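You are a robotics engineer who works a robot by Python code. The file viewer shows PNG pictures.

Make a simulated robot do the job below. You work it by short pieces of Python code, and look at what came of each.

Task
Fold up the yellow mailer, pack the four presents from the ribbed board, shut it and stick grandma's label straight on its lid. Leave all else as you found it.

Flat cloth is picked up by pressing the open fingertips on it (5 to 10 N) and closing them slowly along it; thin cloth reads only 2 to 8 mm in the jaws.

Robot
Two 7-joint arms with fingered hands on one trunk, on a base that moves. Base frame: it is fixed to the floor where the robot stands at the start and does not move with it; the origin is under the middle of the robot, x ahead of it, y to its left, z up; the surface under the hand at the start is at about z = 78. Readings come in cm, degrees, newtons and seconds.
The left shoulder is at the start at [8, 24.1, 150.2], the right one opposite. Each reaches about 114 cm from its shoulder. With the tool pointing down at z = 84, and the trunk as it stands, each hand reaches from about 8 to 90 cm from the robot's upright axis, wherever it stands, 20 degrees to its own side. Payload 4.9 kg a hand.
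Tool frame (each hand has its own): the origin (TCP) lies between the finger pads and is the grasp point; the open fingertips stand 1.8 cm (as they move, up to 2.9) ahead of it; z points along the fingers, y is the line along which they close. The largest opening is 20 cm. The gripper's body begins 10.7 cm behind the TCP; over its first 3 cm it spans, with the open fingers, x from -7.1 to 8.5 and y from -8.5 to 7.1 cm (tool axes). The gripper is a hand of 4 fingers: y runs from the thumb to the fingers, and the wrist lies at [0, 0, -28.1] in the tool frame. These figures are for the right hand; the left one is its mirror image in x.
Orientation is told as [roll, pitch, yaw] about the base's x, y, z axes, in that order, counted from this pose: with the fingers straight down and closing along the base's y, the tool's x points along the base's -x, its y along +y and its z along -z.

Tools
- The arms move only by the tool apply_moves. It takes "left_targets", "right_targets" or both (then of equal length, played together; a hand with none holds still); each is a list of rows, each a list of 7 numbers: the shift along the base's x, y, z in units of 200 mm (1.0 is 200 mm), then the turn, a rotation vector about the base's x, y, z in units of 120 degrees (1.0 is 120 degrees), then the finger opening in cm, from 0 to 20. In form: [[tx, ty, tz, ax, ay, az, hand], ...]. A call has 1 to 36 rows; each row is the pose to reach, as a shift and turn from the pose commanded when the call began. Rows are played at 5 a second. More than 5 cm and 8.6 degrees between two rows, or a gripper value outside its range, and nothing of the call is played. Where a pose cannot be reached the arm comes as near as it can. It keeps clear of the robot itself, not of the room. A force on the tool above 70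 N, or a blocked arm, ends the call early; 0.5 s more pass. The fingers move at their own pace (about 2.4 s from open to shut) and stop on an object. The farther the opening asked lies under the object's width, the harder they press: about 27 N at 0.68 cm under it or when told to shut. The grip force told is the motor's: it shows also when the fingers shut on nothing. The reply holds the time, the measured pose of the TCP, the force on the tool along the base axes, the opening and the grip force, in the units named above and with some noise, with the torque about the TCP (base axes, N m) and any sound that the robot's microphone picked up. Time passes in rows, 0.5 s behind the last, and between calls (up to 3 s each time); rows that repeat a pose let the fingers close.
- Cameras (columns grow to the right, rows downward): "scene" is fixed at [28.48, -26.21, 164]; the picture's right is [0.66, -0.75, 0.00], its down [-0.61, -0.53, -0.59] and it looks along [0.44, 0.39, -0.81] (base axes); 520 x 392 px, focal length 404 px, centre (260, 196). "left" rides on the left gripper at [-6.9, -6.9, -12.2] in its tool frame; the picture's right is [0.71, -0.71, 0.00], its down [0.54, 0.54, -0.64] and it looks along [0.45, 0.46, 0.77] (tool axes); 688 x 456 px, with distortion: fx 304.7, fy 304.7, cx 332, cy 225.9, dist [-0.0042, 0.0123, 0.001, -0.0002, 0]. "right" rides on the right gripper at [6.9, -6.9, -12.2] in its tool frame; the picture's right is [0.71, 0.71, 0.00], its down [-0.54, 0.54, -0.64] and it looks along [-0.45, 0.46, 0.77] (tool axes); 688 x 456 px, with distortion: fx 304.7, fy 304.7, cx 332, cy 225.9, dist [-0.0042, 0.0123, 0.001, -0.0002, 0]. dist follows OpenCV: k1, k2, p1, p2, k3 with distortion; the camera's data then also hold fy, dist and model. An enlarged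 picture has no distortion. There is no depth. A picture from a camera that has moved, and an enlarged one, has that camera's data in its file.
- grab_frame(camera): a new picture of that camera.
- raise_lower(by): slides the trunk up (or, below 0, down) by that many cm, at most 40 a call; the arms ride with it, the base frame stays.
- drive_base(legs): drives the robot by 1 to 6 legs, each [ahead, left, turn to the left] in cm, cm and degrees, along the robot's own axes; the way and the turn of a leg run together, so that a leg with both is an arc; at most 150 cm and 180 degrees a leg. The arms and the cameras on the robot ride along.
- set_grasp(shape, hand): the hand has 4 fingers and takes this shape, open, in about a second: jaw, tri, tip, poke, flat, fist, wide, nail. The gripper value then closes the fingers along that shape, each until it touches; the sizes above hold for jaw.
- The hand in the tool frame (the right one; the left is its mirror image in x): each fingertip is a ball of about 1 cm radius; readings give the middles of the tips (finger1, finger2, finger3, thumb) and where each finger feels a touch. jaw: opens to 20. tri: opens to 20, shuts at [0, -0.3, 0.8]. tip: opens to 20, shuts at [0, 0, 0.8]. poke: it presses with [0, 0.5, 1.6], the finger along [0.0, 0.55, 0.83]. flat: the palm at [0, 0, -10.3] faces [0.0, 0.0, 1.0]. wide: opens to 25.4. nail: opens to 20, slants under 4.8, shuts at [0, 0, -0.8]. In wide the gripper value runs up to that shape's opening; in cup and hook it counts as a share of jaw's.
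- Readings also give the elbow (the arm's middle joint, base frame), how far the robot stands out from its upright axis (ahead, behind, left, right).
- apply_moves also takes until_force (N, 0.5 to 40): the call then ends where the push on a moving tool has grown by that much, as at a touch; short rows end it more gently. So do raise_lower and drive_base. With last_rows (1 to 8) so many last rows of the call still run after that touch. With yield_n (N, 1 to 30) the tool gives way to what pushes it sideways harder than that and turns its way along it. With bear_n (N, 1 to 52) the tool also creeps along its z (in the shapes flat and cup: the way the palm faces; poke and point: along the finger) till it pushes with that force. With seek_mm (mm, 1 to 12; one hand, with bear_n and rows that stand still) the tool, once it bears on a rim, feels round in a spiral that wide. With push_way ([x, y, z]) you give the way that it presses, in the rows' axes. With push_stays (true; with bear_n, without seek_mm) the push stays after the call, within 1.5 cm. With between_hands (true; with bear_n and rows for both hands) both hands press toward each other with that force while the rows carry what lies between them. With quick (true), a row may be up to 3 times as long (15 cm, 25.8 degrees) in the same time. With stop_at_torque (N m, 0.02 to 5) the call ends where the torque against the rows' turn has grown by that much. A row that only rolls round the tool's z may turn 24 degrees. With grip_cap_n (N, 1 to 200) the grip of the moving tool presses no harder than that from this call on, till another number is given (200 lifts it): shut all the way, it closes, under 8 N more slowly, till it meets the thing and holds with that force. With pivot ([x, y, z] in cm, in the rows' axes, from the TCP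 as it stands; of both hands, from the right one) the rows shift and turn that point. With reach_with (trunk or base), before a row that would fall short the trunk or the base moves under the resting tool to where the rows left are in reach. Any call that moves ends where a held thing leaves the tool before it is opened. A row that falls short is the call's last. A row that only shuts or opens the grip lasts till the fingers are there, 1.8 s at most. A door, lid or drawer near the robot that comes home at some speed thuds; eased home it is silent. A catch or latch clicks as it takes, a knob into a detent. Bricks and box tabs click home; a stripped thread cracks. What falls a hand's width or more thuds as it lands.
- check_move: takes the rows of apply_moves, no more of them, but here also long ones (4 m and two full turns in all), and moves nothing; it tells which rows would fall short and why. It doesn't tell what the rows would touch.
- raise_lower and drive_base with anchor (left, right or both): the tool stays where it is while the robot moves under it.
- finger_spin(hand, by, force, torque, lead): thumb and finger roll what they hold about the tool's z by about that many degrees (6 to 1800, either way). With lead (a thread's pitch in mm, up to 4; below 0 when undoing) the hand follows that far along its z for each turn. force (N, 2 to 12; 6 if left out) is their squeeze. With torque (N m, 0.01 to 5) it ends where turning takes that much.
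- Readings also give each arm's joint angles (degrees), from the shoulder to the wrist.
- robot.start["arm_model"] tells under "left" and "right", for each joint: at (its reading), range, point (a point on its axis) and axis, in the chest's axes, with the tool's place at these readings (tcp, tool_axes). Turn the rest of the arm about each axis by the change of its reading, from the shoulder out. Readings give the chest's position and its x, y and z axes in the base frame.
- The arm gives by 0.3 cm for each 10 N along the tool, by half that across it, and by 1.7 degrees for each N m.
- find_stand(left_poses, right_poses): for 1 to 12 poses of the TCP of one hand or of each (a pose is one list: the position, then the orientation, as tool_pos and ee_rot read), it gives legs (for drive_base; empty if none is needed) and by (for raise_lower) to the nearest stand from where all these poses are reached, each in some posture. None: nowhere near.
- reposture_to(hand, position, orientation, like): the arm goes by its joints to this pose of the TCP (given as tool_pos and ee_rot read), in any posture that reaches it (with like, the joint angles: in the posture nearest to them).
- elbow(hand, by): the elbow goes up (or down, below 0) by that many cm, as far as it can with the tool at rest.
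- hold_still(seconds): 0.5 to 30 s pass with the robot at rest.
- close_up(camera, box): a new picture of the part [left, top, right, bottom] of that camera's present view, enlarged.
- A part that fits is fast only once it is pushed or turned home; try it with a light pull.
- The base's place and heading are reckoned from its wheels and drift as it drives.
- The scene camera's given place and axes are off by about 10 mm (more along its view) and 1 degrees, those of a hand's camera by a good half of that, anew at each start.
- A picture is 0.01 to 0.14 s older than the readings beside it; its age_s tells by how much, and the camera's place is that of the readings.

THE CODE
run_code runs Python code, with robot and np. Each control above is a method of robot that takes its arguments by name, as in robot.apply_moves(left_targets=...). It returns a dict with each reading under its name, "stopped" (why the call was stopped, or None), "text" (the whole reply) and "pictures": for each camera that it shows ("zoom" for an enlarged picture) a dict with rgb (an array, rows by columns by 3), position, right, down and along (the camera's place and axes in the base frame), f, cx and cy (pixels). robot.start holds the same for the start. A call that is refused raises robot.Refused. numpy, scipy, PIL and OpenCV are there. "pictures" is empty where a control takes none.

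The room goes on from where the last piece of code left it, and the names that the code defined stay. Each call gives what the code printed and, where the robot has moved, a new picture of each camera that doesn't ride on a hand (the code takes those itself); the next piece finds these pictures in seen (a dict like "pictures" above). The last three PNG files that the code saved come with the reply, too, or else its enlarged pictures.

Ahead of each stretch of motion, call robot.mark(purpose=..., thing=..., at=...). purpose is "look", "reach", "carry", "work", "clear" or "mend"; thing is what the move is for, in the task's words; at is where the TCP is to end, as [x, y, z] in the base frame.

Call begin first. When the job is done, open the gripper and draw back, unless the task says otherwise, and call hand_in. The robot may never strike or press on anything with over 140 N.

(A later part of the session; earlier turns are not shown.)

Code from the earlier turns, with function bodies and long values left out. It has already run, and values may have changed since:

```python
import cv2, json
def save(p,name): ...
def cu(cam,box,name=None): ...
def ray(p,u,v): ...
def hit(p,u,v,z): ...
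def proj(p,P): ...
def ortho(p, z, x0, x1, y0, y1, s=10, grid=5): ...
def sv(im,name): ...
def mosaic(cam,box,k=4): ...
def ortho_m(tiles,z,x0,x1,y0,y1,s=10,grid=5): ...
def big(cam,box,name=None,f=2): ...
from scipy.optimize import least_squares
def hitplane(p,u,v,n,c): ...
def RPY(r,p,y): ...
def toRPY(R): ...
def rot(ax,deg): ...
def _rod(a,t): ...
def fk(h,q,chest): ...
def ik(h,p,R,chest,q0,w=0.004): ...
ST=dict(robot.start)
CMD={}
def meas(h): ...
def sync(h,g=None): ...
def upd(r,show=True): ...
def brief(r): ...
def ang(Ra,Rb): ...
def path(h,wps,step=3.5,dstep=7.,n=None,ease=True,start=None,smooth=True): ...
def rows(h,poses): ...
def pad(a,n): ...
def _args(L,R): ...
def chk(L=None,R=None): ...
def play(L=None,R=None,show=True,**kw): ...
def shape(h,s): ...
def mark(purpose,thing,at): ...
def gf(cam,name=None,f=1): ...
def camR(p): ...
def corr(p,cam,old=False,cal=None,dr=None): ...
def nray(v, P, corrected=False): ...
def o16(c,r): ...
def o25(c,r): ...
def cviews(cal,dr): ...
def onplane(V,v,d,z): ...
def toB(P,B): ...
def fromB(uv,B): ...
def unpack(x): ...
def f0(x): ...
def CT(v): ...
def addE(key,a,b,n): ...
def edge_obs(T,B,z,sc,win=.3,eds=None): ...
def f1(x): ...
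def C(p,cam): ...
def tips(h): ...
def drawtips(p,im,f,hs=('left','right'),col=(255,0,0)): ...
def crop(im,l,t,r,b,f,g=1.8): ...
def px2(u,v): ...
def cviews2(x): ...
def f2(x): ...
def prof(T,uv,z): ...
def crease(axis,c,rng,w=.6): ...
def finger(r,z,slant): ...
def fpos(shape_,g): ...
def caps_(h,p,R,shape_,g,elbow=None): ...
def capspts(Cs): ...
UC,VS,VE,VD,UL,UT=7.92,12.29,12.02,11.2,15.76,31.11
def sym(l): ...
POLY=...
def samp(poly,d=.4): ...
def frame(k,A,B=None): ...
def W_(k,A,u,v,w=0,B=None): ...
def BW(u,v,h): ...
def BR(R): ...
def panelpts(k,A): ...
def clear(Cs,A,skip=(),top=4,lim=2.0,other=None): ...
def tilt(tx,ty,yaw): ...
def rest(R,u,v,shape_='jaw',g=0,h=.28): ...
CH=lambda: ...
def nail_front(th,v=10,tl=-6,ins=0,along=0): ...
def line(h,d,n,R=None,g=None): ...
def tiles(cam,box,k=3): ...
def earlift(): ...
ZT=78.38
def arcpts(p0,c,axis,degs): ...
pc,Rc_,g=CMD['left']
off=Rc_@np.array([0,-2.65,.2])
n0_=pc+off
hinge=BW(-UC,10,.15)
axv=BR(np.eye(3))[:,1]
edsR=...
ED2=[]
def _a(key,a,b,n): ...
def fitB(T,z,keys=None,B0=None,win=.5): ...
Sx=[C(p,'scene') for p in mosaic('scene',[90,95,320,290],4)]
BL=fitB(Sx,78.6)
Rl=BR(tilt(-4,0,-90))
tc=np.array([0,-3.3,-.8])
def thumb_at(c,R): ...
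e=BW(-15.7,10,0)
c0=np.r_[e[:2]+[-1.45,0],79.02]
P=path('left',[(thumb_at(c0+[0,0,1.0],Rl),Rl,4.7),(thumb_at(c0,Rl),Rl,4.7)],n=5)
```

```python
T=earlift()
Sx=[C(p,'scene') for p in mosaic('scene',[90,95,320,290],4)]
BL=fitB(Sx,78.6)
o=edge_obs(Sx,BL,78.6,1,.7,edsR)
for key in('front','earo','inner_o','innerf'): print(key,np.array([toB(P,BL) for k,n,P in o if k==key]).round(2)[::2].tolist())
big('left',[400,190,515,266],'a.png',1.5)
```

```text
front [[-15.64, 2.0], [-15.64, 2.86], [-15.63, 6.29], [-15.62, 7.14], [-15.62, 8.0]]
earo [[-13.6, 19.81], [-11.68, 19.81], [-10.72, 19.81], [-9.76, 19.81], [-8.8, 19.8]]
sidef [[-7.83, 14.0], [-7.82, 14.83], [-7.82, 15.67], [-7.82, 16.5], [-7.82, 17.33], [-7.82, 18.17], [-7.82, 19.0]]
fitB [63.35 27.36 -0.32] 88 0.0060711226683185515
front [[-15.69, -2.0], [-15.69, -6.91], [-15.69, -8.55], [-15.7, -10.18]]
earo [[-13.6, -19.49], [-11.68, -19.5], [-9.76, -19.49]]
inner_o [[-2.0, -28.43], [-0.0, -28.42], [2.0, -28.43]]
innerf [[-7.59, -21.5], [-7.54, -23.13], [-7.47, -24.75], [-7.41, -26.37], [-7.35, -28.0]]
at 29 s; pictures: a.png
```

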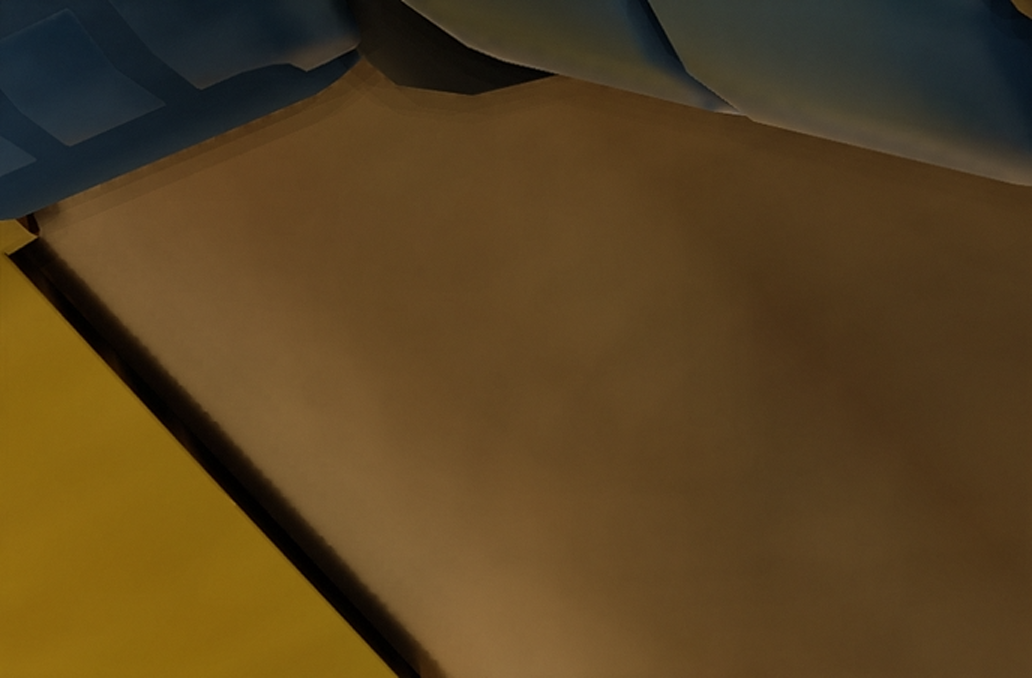

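```python
mark('mend','front wall of the yellow mailer',CMD['left'][0]+[.2,0,.5])
p0,Rl,g=CMD['left']
P=[(p0+[0,0,z],Rl,g) for z in(0,0,0,.1,.2,.35,.5,.5,.5)]
r=play(P,bear_n=5,push_way=[1,0,0]); print(tips('left').round(2),ST['left_fingertips'])
T=earlift(); big('left',[300,110,515,266],'a.png',1.5)
```

```text
t 31.1 stopped: None | left_mean force: [-3.99, 0.95, -0.53] / left_touch: [-, -, -, [-0.13, -2.77, 0.27]] / right_mean force: [-1.54, -1.1, 24.18] / right_still pressing with: 24 / left joints allow a turn about the tool's z of: [200.0, -160.0]
   L [50.66, 37.34, 78.85] [3.9, -0.1, -90.3] F [-5.3, 1.2, -0.2] op 4.69 gf 0.1 q [-1, -11, -20, 108, -5, -94, 20] el [9, 52, 106]
   R [65.17, 18.86, 80.48] [19.5, 24.1, -40.9] F [-1.3, -1.9, 24.2] op 0.0 gf 27.3 q [-59, 26, 86, 85, 0, -104, -67] el [29, 20, 110]
[[50.5  22.79 80.17]
 [53.84 37.3  79.87]
 [50.7  51.93 80.08]
 [47.46 37.35 79.22]] [[-14.55, 0.0, -1.3], [-0.03, 3.24, -0.8], [14.59, 0.05, -1.25], [-0.01, -3.17, -0.59]]
front [[-15.43, 2.0], [-15.43, 2.86], [-15.42, 4.57], [-15.42, 6.29], [-15.41, 7.14], [-15.41, 8.0]]
earo [[-13.6, 20.2], [-11.68, 20.25], [-10.72, 20.2], [-9.76, 20.14], [-8.8, 20.09]]
sidef [[-7.7, 14.0], [-7.69, 14.83], [-7.69, 15.67], [-7.69, 16.5], [-7.68, 17.33], [-7.68, 18.17], [-7.68, 19.0]]
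at 31 s; pictures: scene, a.png
```

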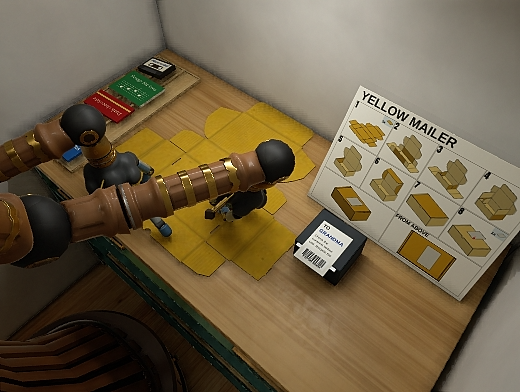

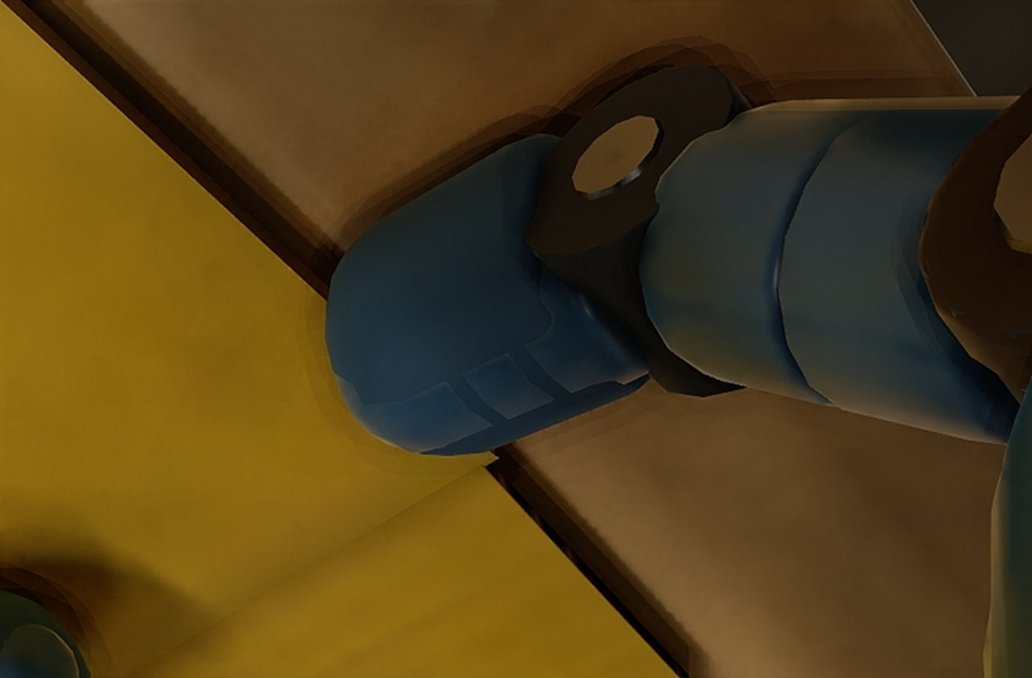

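```python
p0,Rl,g=CMD['left']; off=Rl@np.array([0,-2.75,.27]); hinge=BW(-UC,10,.15); axv=BR(np.eye(3))[:,1]; n0_=p0+off
P=[(q-off,Rl,g) for q in arcpts(n0_,hinge,axv,[1.5,4,7,10,13,16,18.5,20,20,20,20])]
mark('work','front wall of the yellow mailer',P[-1][0])
r=play(P,bear_n=4.5,push_way=[.98,0,-.2]); print(tips('left').round(2),ST['left_fingertips'])
gf('left','a.png',1.5); big('scene',[110,150,250,290],'b.png')
```

```text
t 33.8 stopped: None | left_mean force: [-0.36, 0.0, -0.07] / right_mean force: [-0.99, -0.6, 24.36] / right_still pressing with: 24 / left joints allow a turn about the tool's z of: [190.0, -160.0]
   L [52.2, 37.3, 81.4] [3.9, -0.2, -90.2] F [0.2, -0.4, 0.5] op 4.69 gf 0.0 q [-1, -9, -20, 110, -4, -97, 20] el [11, 52, 105]
   R [65.19, 18.87, 80.47] [19.5, 24.1, -40.9] F [-0.7, -1.6, 23.8] op 0.0 gf 27.1 q [-59, 26, 86, 85, 0, -104, -67] el [29, 20, 110]
[[52.06 22.76 82.75]
 [55.38 37.26 82.42]
 [52.22 51.89 82.6 ]
 [48.94 37.32 82.02]] [[-14.55, 0.0, -1.3], [-0.03, 3.24, -0.8], [14.59, 0.05, -1.25], [0.01, -3.21, -0.84]]
at 34 s; pictures: scene, a.png, b.png
```

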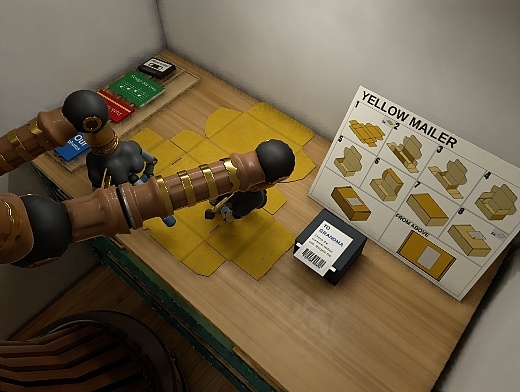

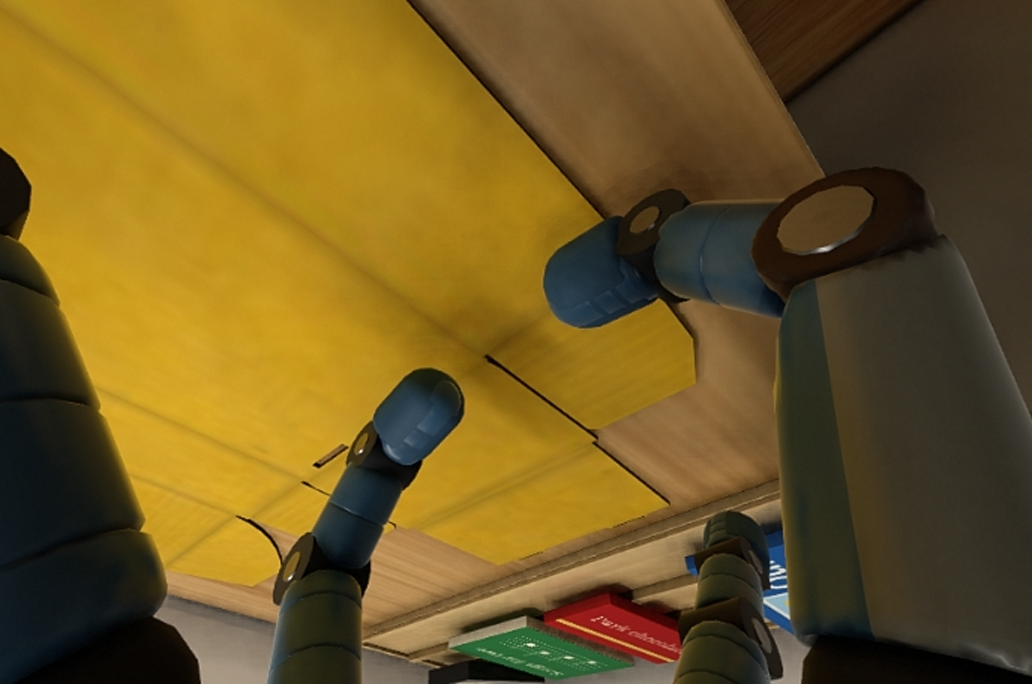

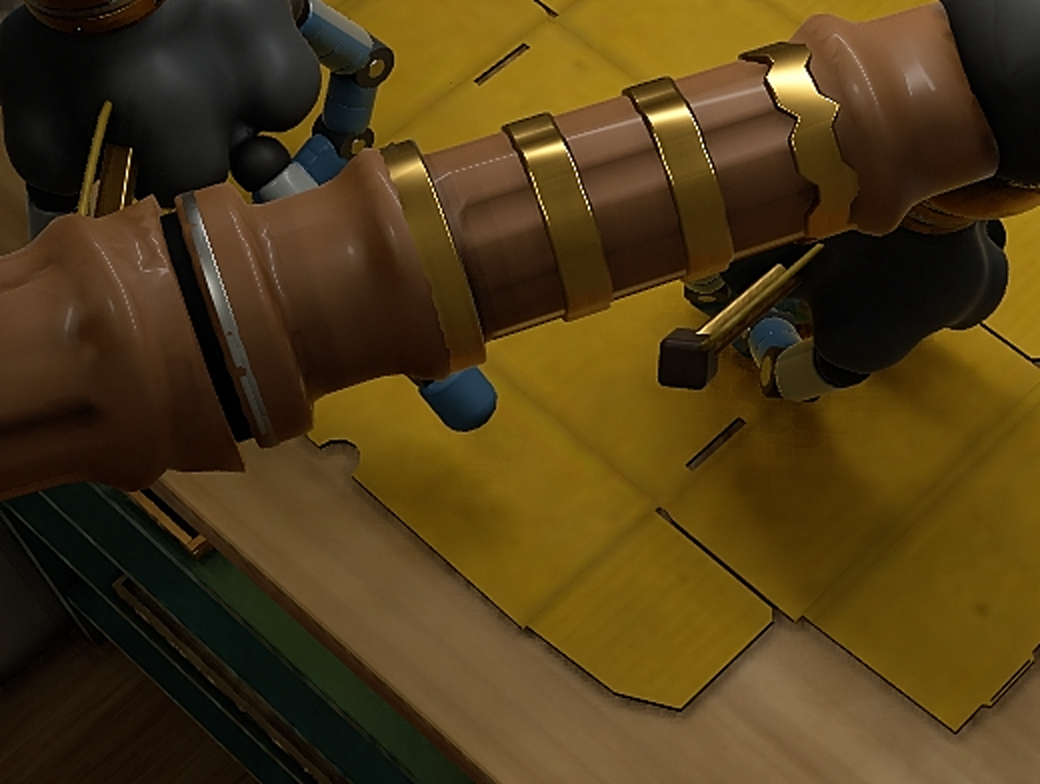

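```python
def scene_tiles(box,k=4): return [C(p,'scene') for p in mosaic('scene',box,k)]
def front_angle(Sx):
    o=edge_obs(Sx,BL,78.6,1,1.0,edsR); out=[]
    cam=Sx[0]['position']
    for k,n,P in o:
        if k=='front':
            def f(th):
                q=W_('front',{'front':th[0]},-15.7,0,.14); q[2]+=78.6-ZT; ax=BR(np.eye(3))[:,1]; nn=np.cross(P-cam,ax); return (q-cam)@nn/np.linalg.norm(nn)
            out.append(least_squares(f,[2.]).x[0])
    return np.round(out,1)
Sx=scene_tiles([90,95,320,290]); BL=fitB(Sx,78.6); print(front_angle(Sx))
big('left',[400,170,515,246],'a.png',1.5)
T=earlift()
```

```text
fitB [63.46 27.39 -0.73] 87 0.007993719135145128
[1.  1.  0.6 0.6 0.7 0.8 1.  1.1 0.5 0.6 0.4 0.5]
front [[-15.6, 3.71], [-15.6, 4.57], [-15.6, 5.43], [-15.6, 6.29], [-15.6, 7.14]]
earo [[-13.6, 20.17], [-12.64, 20.15], [-10.72, 20.13], [-9.76, 20.12], [-8.8, 20.11]]
sidef [[-7.76, 14.0], [-7.76, 14.83], [-7.76, 15.67], [-7.76, 16.5], [-7.75, 17.33], [-7.75, 18.17], [-7.75, 19.0]]
at 34 s; pictures: a.png
```

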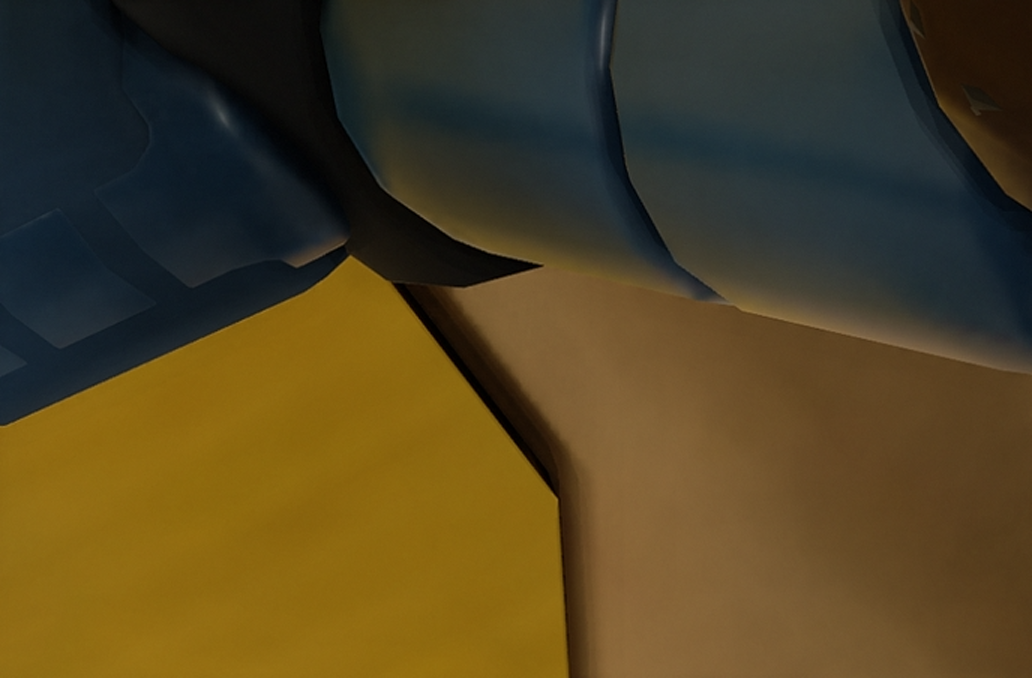

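```python
Rl=BR(tilt(-4,0,-90)); e=BW(-15.7,8,0)
P=path('left',[(np.r_[e[:2]+[2.3,0],80.3],Rl,6.2)],n=4)
mark('mend','front wall of the yellow mailer',P[-1][0])
play(pad(P,5)); print(ST['left_fingertips'],tips('left').round(2))
p=big('left',[330,60,640,265],'a.png',1.5)
```

```text
t 35.3 stopped: None | right_still pressing with: 24 / left joints allow a turn about the tool's z of: [200.0, -150.0]
   L [50.34, 35.63, 80.23] [4.1, -0.1, -90.7] F [0.2, -1.4, -0.3] op 6.09 gf 0.2 q [-2, -11, -22, 110, -5, -96, 22] el [10, 52, 105]
   R [65.19, 18.87, 80.47] [19.5, 24.1, -40.9] F [-1.7, -1.3, 24.7] op 0.0 gf 26.7 q [-59, 26, 86, 85, 0, -104, -67] el [29, 20, 110]
[[-14.55, 0.0, -1.3], [0.02, 4.08, 0.22], [14.59, 0.05, -1.25], [0.05, -4.01, 0.11]] [[50.07 21.08 81.55]
 [54.43 35.6  80.3 ]
 [50.48 50.22 81.45]
 [46.35 35.73 79.83]]
at 35 s; pictures: scene, a.png
```

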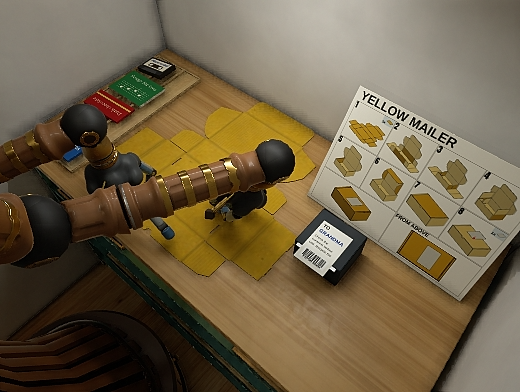

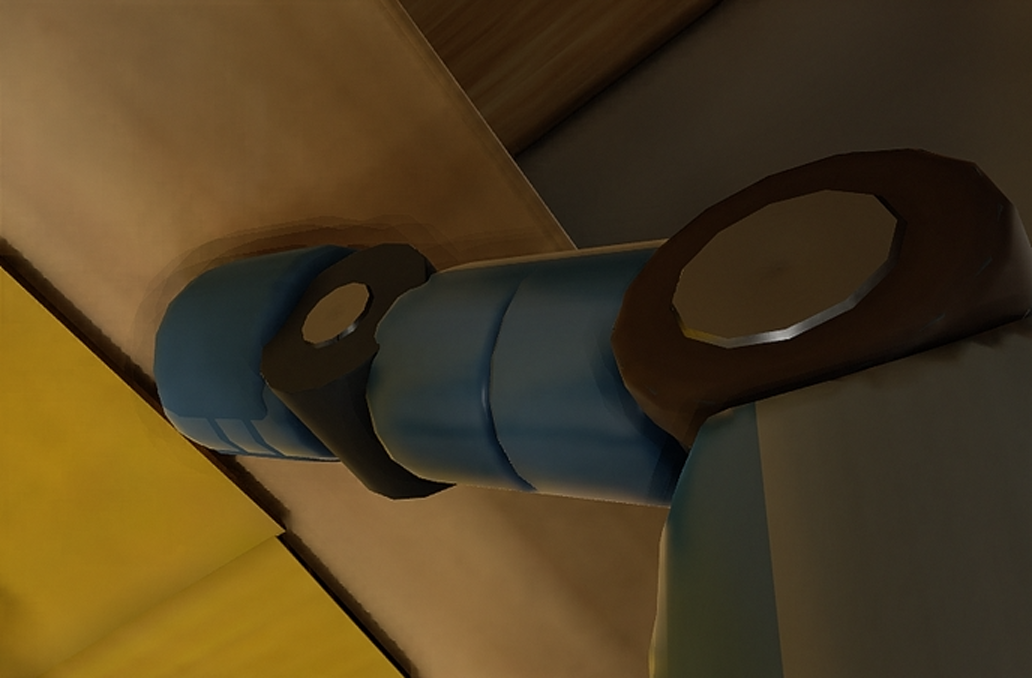

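```python
pc_=C(p,'left'); P0,R0_=meas('left')
for (u,v),w in(((336,313),.97),((780,267),1.09)):
    q=hitplane(pc_,u/1.5,v/1.5,R0_[:,0],R0_[:,0]@P0-w); q=R0_.T@(q-P0); print(q.round(2),np.degrees(np.arctan2(-4.01-q[1],.11-q[2])))
```

```text
[-0.97 -5.88 -2.36] 37.20602842463924
[-1.09 -8.48 -5.58] 38.15478467680064
at 35 s; pictures: none, as the robot has not moved
```

```python
r=play(line('left',[0,0,-1.0],6),until_force=1.5); print(tips('left').round(2),ST['left_fingertips'])
```

```text
t 36.8 stopped: stopped in row 5 (left hand): the force on the tool changed by as much as was asked; the commanded pose now lies on the row's line, as far along as the tool got | right_still pressing with: 24 / left joints allow a turn about the tool's z of: [200.0, -150.0] / stopped in row 5 (left hand): the force on the tool changed by as much as was asked; the commanded pose now lies on the row's line, as far along as the tool got
   L [50.25, 35.66, 79.53] [4.1, -0.1, -90.7] F [-0.5, -0.6, 0.0] op 6.21 gf 0.1 q [-2, -11, -22, 109, -5, -95, 22] el [10, 52, 105]
   R [65.19, 18.87, 80.47] [19.5, 24.1, -40.9] F [-1.3, -1.3, 23.3] op 0.0 gf 26.5 q [-59, 26, 86, 85, 0, -104, -67] el [29, 20, 110]
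[[49.98 21.11 80.85]
 [54.34 35.63 79.6 ]
 [50.39 50.25 80.75]
 [46.14 35.73 79.22]] [[-14.55, 0.0, -1.3], [0.02, 4.08, 0.22], [14.59, 0.05, -1.25], [0.02, -4.12, 0.02]]
at 37 s; pictures: scene
```

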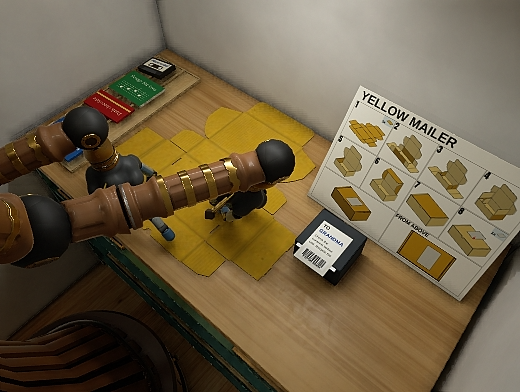

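```python
Rl=BR(rot('z',-45)@rot('x',0.001)@tilt(-4.5,0,-90)); Rl=rot([1,-1,0],1.0)@Rl
tc=np.array([0,-3.55,-.5]); e=BW(-15.7,8,0); c0=np.r_[e[:2]+[-1.6,0],79.1]
print(toRPY(Rl),(Rl@np.array([[14.6,0,-1.3],[-14.6,0,-1.3],[0,3.55,-.5],tc]).T).T.round(2))
P=path('left',[(thumb_at(c0+[0,0,.6],Rl),Rl,5.1)],n=8,ease=True)
P=[(p+[0,0,.35*np.sin(np.pi*(i+1)/8)],R,g) for i,(p,R,g) in enumerate(P)]
mark('mend','front wall of the yellow mailer',thumb_at(c0+[1.1,0,0],Rl))
play(P); print(tips('left').round(2),ST['left_fingertips'])
r=play([tuple(CMD['left'])]*4,bear_n=3,push_way=[0,0,-1]); print(tips('left').round(2),ST['left_fingertips'],e)
big('left',[300,90,560,262],'a.png',1.5)
```

```text
[   4.48728327    1.00091915 -135.7286716 ] [[ 10.37  10.25   1.55]
 [-10.54 -10.13   1.04]
 [  2.43  -2.52   0.78]
 [ -2.5    2.56   0.22]]
t 38.8 stopped: None | right_still pressing with: 24 / left joints allow a turn about the tool's z of: [160.0, -190.0]
   L [48.82, 33.02, 79.56] [4.2, 1.0, -136.0] F [0.5, 0.4, -0.7] op 5.02 gf 0.1 q [-9, -11, -18, 109, -3, -94, -20] el [10, 53, 106]
   R [65.19, 18.87, 80.47] [19.5, 24.1, -40.9] F [-2.2, -0.9, 25.0] op 0.0 gf 26.9 q [-59, 26, 86, 85, 0, -104, -67] el [29, 20, 110]
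[[38.27 22.97 80.6 ]
 [51.2  30.59 80.32]
 [59.27 43.17 81.06]
 [46.49 35.48 79.95]] [[-14.55, 0.0, -1.3], [0.04, 3.45, -0.51], [14.59, 0.05, -1.25], [0.04, -3.35, -0.64]]
t 39.9 stopped: None | left_mean force: [-0.05, 0.05, 0.07] / right_mean force: [-1.05, -0.6, 23.94] / right_still pressing with: 24 / left joints allow a turn about the tool's z of: [160.0, -190.0]
   L [48.62, 33.01, 79.17] [4.3, 1.1, -135.7] F [0.3, 0.1, 0.8] op 5.03 gf 0.0 q [-9, -11, -18, 109, -3, -94, -20] el [10, 53, 105]
   R [65.19, 18.87, 80.47] [19.5, 24.1, -40.9] F [-0.7, -0.1, 24.7] op 0.0 gf 26.8 q [-59, 26, 86, 85, 0, -104, -67] el [29, 20, 110]
[[38.12 22.9  80.19]
 [50.99 30.46 80.04]
 [59.01 43.21 80.7 ]
 [46.14 35.6  79.53]] [[-14.55, 0.0, -1.3], [-0.07, 3.54, -0.61], [14.59, 0.05, -1.25], [0.04, -3.55, -0.63]] [47.8633846  35.59345977 78.08      ]
at 40 s; pictures: scene, a.png
```

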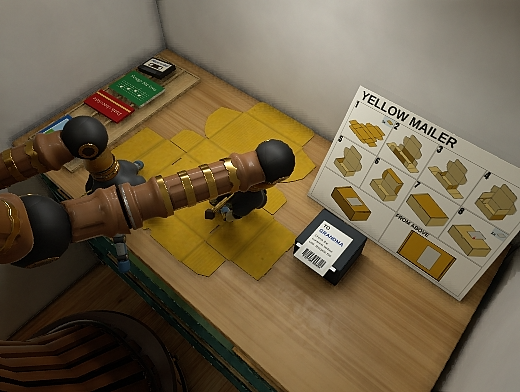

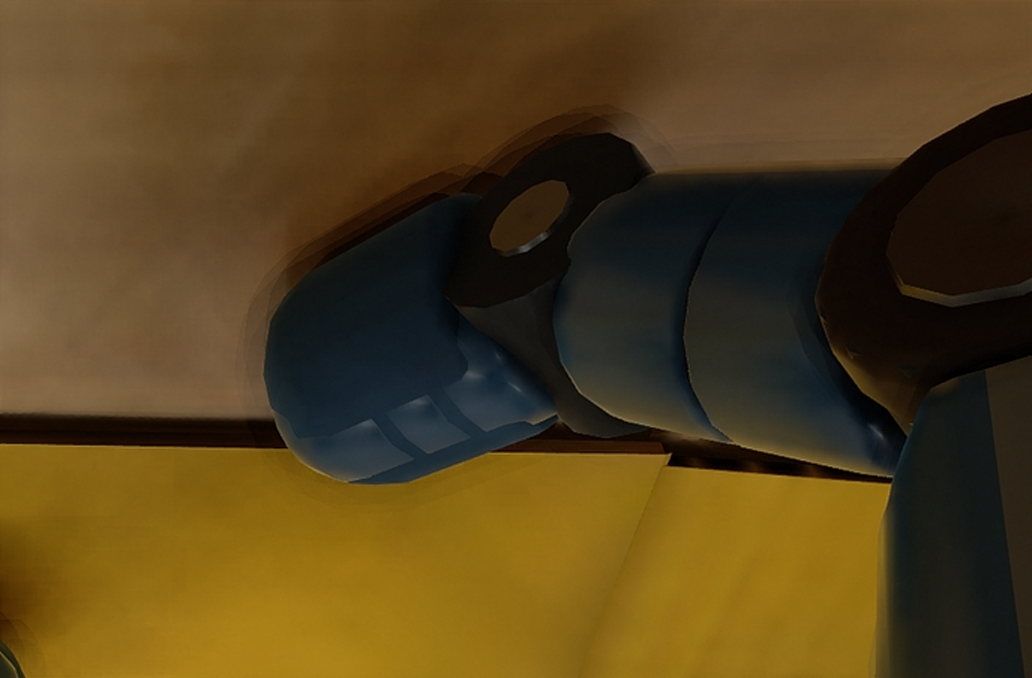

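```python
p0,Rl,g=CMD['left']
P=[(p0+np.array(d),Rl,5.42) for d in([.1,0,-.12],[.25,0,-.2],[.35,0,-.25],[.45,0,-.25],[.55,0,-.25],[.7,0,-.25],[.85,0,-.25],[1.0,0,-.25],[1.15,0,-.25],[1.3,0,-.25],[1.4,0,-.25],[1.4,0,-.25],[1.4,0,-.25])]
r=play(P,bear_n=3,push_way=[0,0,-1]); print(tips('left').round(2),ST['left_fingertips'],ST['left_moment'])
Sx=scene_tiles([90,95,320,290]); BL=fitB(Sx,78.6); print(front_angle(Sx),BW(-15.7,8,0))
big('left',[300,90,560,262],'a.png',1.5)
```

```text
t 43.0 stopped: None | left_mean force: [-6.01, -1.24, 5.52] / left_touch: [-, -, -, [0.02, -3.19, 0.64]] / right_mean force: [-0.1, -0.55, 23.5] / right_still pressing with: 24 / left joints allow a turn about the tool's z of: [150.0, -200.0]
   L [49.86, 33.06, 78.78] [4.0, 1.0, -135.6] F [-7.0, -1.3, 5.2] op 5.4 gf 0.1 q [-9, -10, -18, 107, -3, -94, -20] el [11, 52, 105]
   R [65.21, 18.88, 80.47] [19.5, 23.9, -40.9] F [-0.7, -1.0, 20.8] op 0.0 gf 26.9 q [-58, 27, 86, 85, 0, -104, -67] el [29, 20, 111]
[[39.39 22.93 79.82]
 [52.4  30.46 79.45]
 [60.24 43.28 80.28]
 [47.32 35.7  79.02]] [[-14.55, 0.0, -1.3], [0.01, 3.67, -0.41], [14.59, 0.05, -1.25], [0.04, -3.64, -0.49]] [0.1, 0.19, 0.22]
fitB [63.5  27.4  -0.87] 90 0.008475265086932637
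[ 0.1  0.2  0.3  0.4 -0.1 -0.1  0.  -0.2 -0.2 -0.1  0.  -0. ] [47.91911154 35.64072765 78.08      ]
at 43 s; pictures: scene, a.png
```

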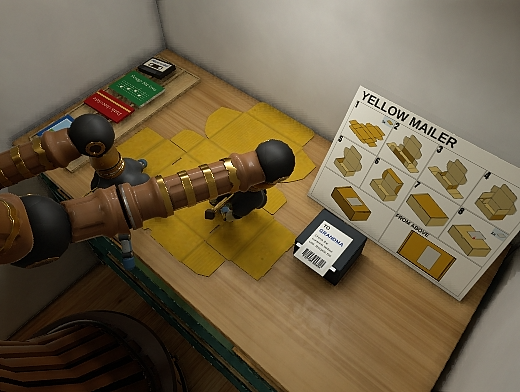

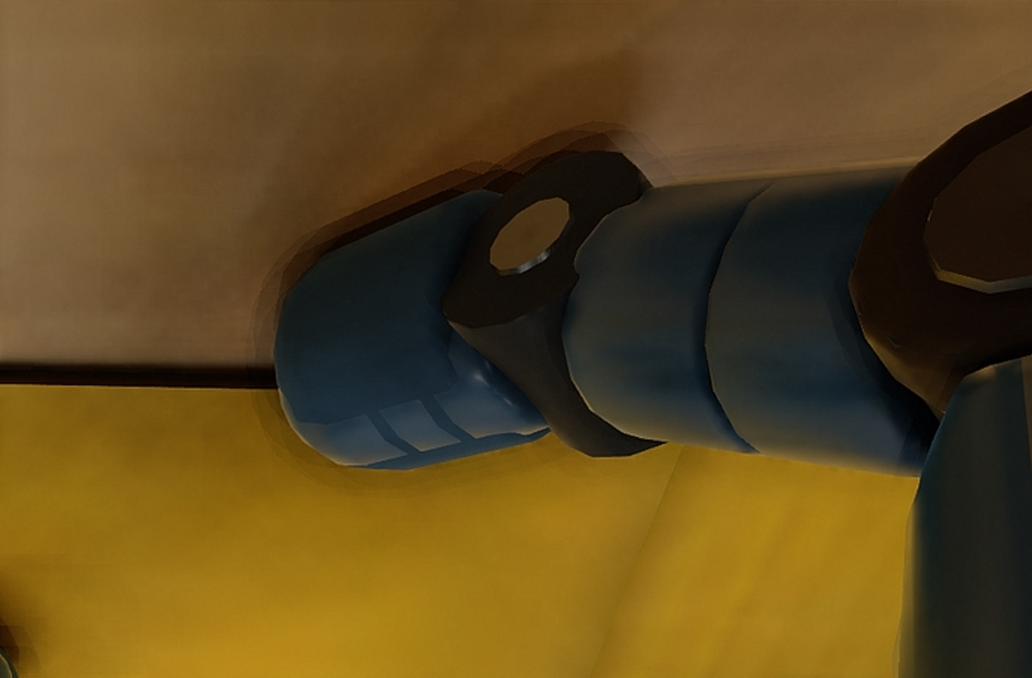

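```python
p0,Rl,g=CMD['left']
P=[(p0+[.04*z,0,z],Rl,g) for z in(.15,.35,.6,.85,1.1,1.2,1.2,1.2)]
r=play(P,bear_n=7,push_way=[1,0,0]); print(tips('left').round(2),ST['left_fingertips'],ST['left_moment'])
Sx=scene_tiles([90,95,320,290]); BL=fitB(Sx,78.6); print(front_angle(Sx),BW(-15.7,8,0))
big('left',[300,90,560,262],'a.png',1.5)
```

```text
t 44.9 stopped: None | left_mean force: [-6.91, -0.49, -0.76] / left_touch: [-, -, -, [0.62, -3.37, 0.62]] / right_mean force: [-1.25, -1.27, 24.59] / right_still pressing with: 24 / left joints allow a turn about the tool's z of: [150.0, -200.0]
   L [49.97, 33.0, 79.95] [4.3, 1.2, -135.6] F [-6.5, -0.7, -1.1] op 5.45 gf 0.0 q [-9, -10, -18, 108, -3, -95, -20] el [11, 52, 105]
   R [65.13, 18.72, 80.39] [19.5, 23.9, -40.9] F [-0.6, -0.7, 23.4] op 0.0 gf 27.6 q [-58, 27, 86, 85, 0, -104, -67] el [29, 20, 111]
[[39.49 22.87 80.94]
 [52.51 30.4  80.63]
 [60.34 43.22 81.51]
 [47.33 35.64 80.02]] [[-14.55, 0.0, -1.3], [0.01, 3.67, -0.41], [14.59, 0.05, -1.25], [-0.04, -3.72, -0.35]] [0.0, 0.08, 0.18]
fitB [63.52 27.41 -0.95] 90 0.008843417023449263
[6.5 6.4 6.5 6.3 6.3 6.4 6.4 6.3 6.4 6.5 6.5 6.1] [47.9525357  35.66796082 78.08      ]
at 45 s; pictures: scene, a.png
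```

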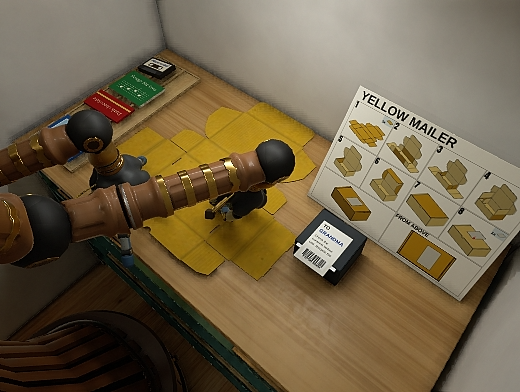

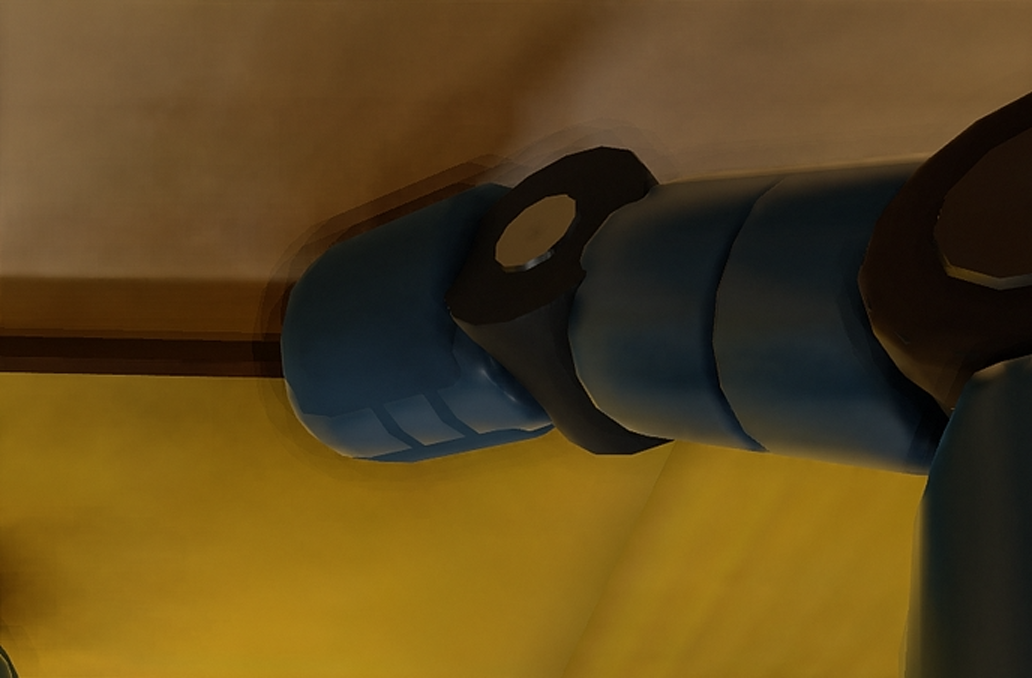

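```python
def lift_front(th0,th1,N,n):
    p0,Rl,g=CMD['left']; off=Rl@np.array([.62,-3.37,.62]); hinge=BW(-UC,8,.15); axv=BR(np.eye(3))[:,1]; n0_=p0+off
    d=(th1-th0)*np.linspace(0,1,n+1)[1:]; P=[(q-off,Rl,g) for q in arcpts(n0_,hinge,axv,list(d)+[d[-1]]*2)]
    m=np.radians((th0+th1)/2); mark('work','front wall of the yellow mailer',P[-1][0])
    r=play(P,bear_n=N,push_way=[float(np.cos(m)),0,float(-np.sin(m))]); print(tips('left').round(2)[3],ST['left_fingertips'][3])
    F=np.array(r['left_mean force']); c=meas('left')[0]+off-hinge; print('angle',np.degrees(np.arctan2(c[2],-c[0])),'moment',np.cross(c/100,-F)[1])
lift_front(6.4,22,11,5)
gf('left','a.png',1.5); big('scene',[110,150,250,290],'b.png')
```

```text
t 46.5 stopped: None | left_mean force: [-11.58, 0.16, 0.27] / left_touch: [-, -, -, [0.6, -3.47, 0.73]] / right_mean force: [-0.39, -1.65, 23.93] / right_still pressing with: 24 / left joints allow a turn about the tool's z of: [150.0, -220.0]
   L [50.56, 32.99, 81.97] [4.0, 1.0, -135.4] F [-12.1, 0.1, 0.0] op 5.41 gf 0.1 q [-9, -8, -18, 110, -2, -98, -20] el [12, 52, 106]
   R [65.13, 18.72, 80.39] [19.5, 23.9, -40.9] F [-1.3, -1.4, 23.3] op 0.0 gf 27.2 q [-58, 27, 86, 85, 0, -104, -67] el [29, 20, 111]
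[47.91 35.62 82.06] [-0.04, -3.72, -0.35]
angle 22.28102677986663 moment 0.31477112875849755
at 47 s; pictures: scene, a.png, b.png
```

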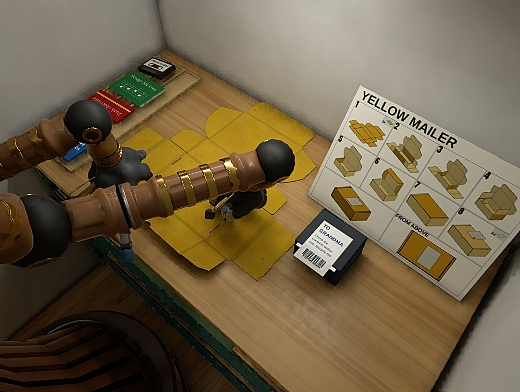

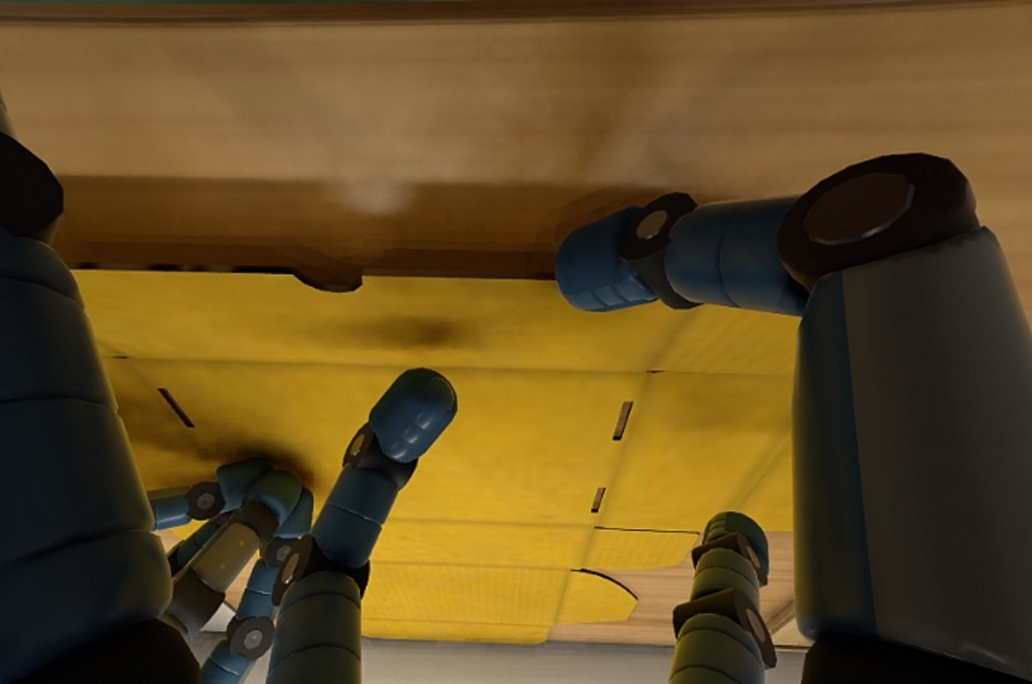

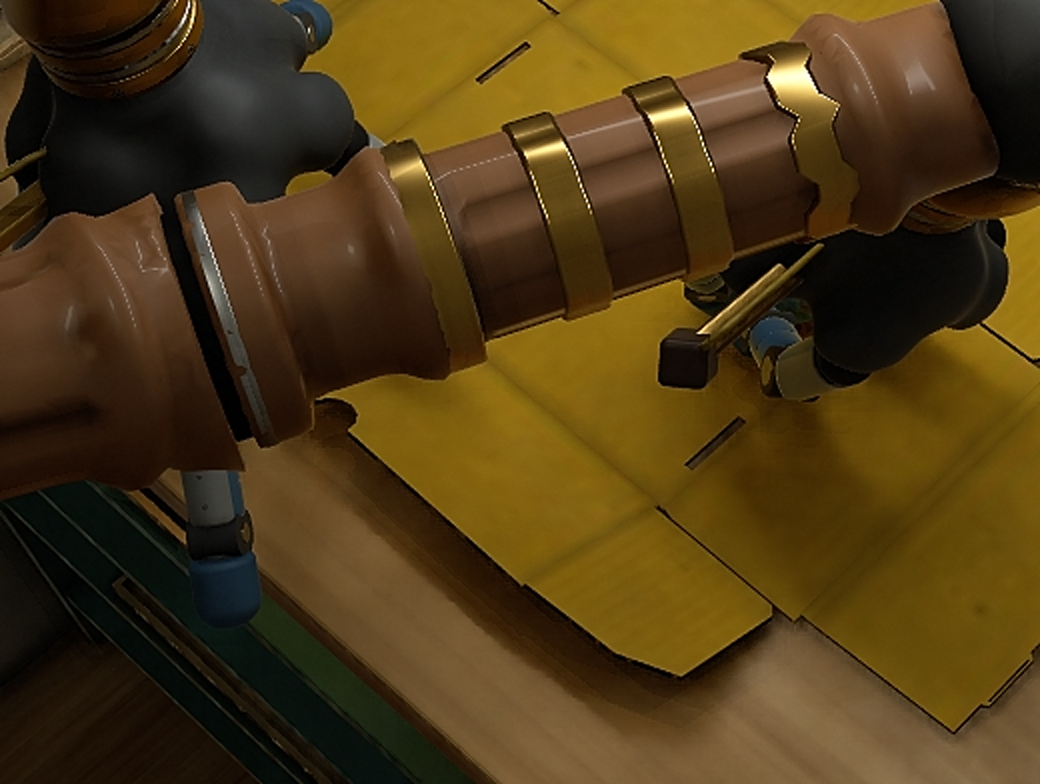

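```python
lift_front(22.3,44,13,6)
gf('left','a.png',1.5); big('scene',[110,150,250,290],'b.png')
```

```text
t 48.6 stopped: None | left_mean force: [-1.41, 0.42, 1.0] / right_mean force: [-2.68, -1.11, 24.68] / right_still pressing with: 24 / left joints allow a turn about the tool's z of: [150.0, -190.0]
   L [52.76, 33.03, 84.29] [4.4, 1.3, -136.0] F [0.1, 0.7, -0.1] op 5.19 gf 0.2 q [-9, -6, -18, 111, -2, -101, -20] el [14, 52, 105]
   R [65.14, 18.72, 80.4] [19.5, 24.1, -40.9] F [-3.0, -1.5, 21.8] op 0.0 gf 26.8 q [-59, 26, 86, 85, 0, -104, -67] el [29, 20, 110]
[50.25 35.69 84.5 ] [0.04, -3.63, -0.49]
angle 47.0922851187914 moment 0.02506908495609067
at 49 s; pictures: scene, a.png, b.png
```

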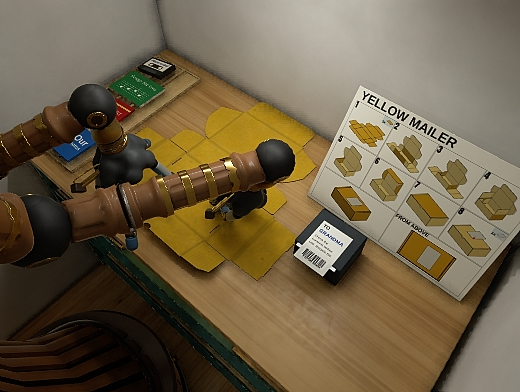

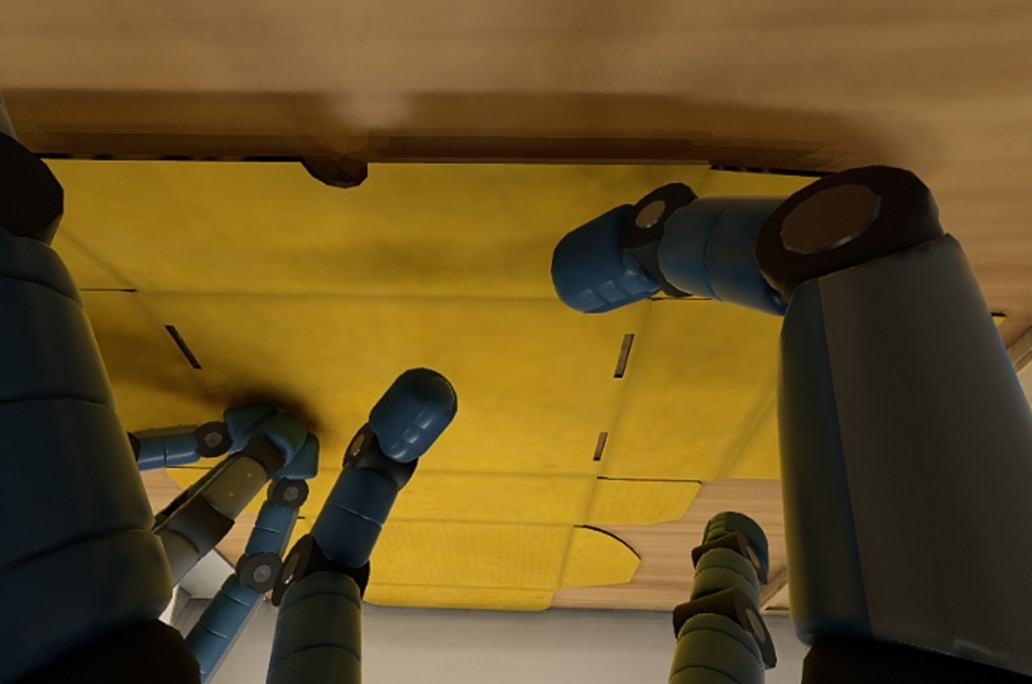

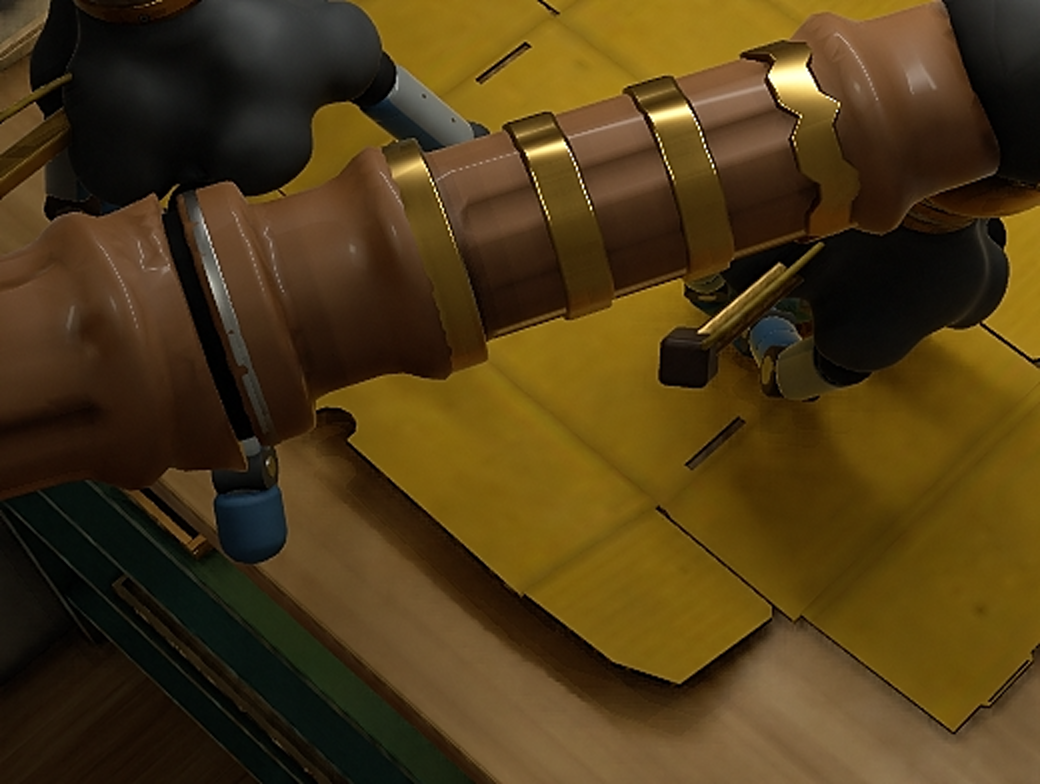

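```python
def overlay(p,A,f=1.5,keys=None,w=.14,dz=0,gain=1.0,B=None):
    im=cv2.resize(np.clip(p['rgb']*gain,0,255).astype(np.uint8),None,fx=f,fy=f,interpolation=cv2.INTER_CUBIC)
    for k in keys or POLY:
        R,t=frame(k,A,B); c=np.array(POLY[k]); pts=np.vstack([np.linspace(a,b,8) for a,b in zip(c,np.roll(c,-1,0))])
        uv=proj(p,np.c_[pts,np.full(len(pts),w)]@R.T+t+[0,0,dz])*f+(f-1)/2
        for a,b in zip(uv,uv[1:]):
            if min(a[0],b[0])>-3000 and np.abs(np.r_[a,b]).max()<5000: cv2.line(im,tuple(np.round(a).astype(int)),tuple(np.round(b).astype(int)),(255,0,255),1,cv2.LINE_AA)
    return im
def fitpts(obs,A0,free,freeB=False):
    """obs: (pic, (u,v) px, panel, (u,v,w), dz)"""
    def f(x):
        A=dict(A0); A.update(zip(free,x)); B=x[len(free):] if freeB else BL; out=[]
        for p,px,k,q,dz in obs:
            o,d=ray(p,*px); out+=list(np.cross(d,W_(k,A,*q,B=B)+[0,0,dz]-o))
        return np.r_[out,[.0005*(a-A0.get(k,0)) for k,a in zip(free,x)]]
    s=least_squares(f,np.r_[[A0.get(k,0) for k in free],BL if freeB else []]); A=dict(A0); A.update(zip(free,s.x.round(1)))
    print(A,s.x[len(free):].round(2),'res',np.abs(s.fun).max().round(2)); return (A,s.x[len(free):]) if freeB else A
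DZS=.22
ps=C(cu('scene',[110,150,250,290]),'scene')
AA=fitpts([(ps,(523/2,595/2),'front',(-15.7,-12.02,.14),DZS),(ps,(680/2,683/2),'efR',(-13.9,-19.49,.14),DZS)],{'front':17},['front','efR'])
Sx=scene_tiles([90,95,320,290]); BL=fitB(Sx,78.6)
sv(overlay(C(gf('left'),'left'),AA),'a.png')
```

```text
{'front': np.float64(16.9), 'efR': np.float64(0.5)} [] res 0.14
fitB [63.52 27.41 -0.95] 84 0.010041976332585634
at 49 s; pictures: a.png
```

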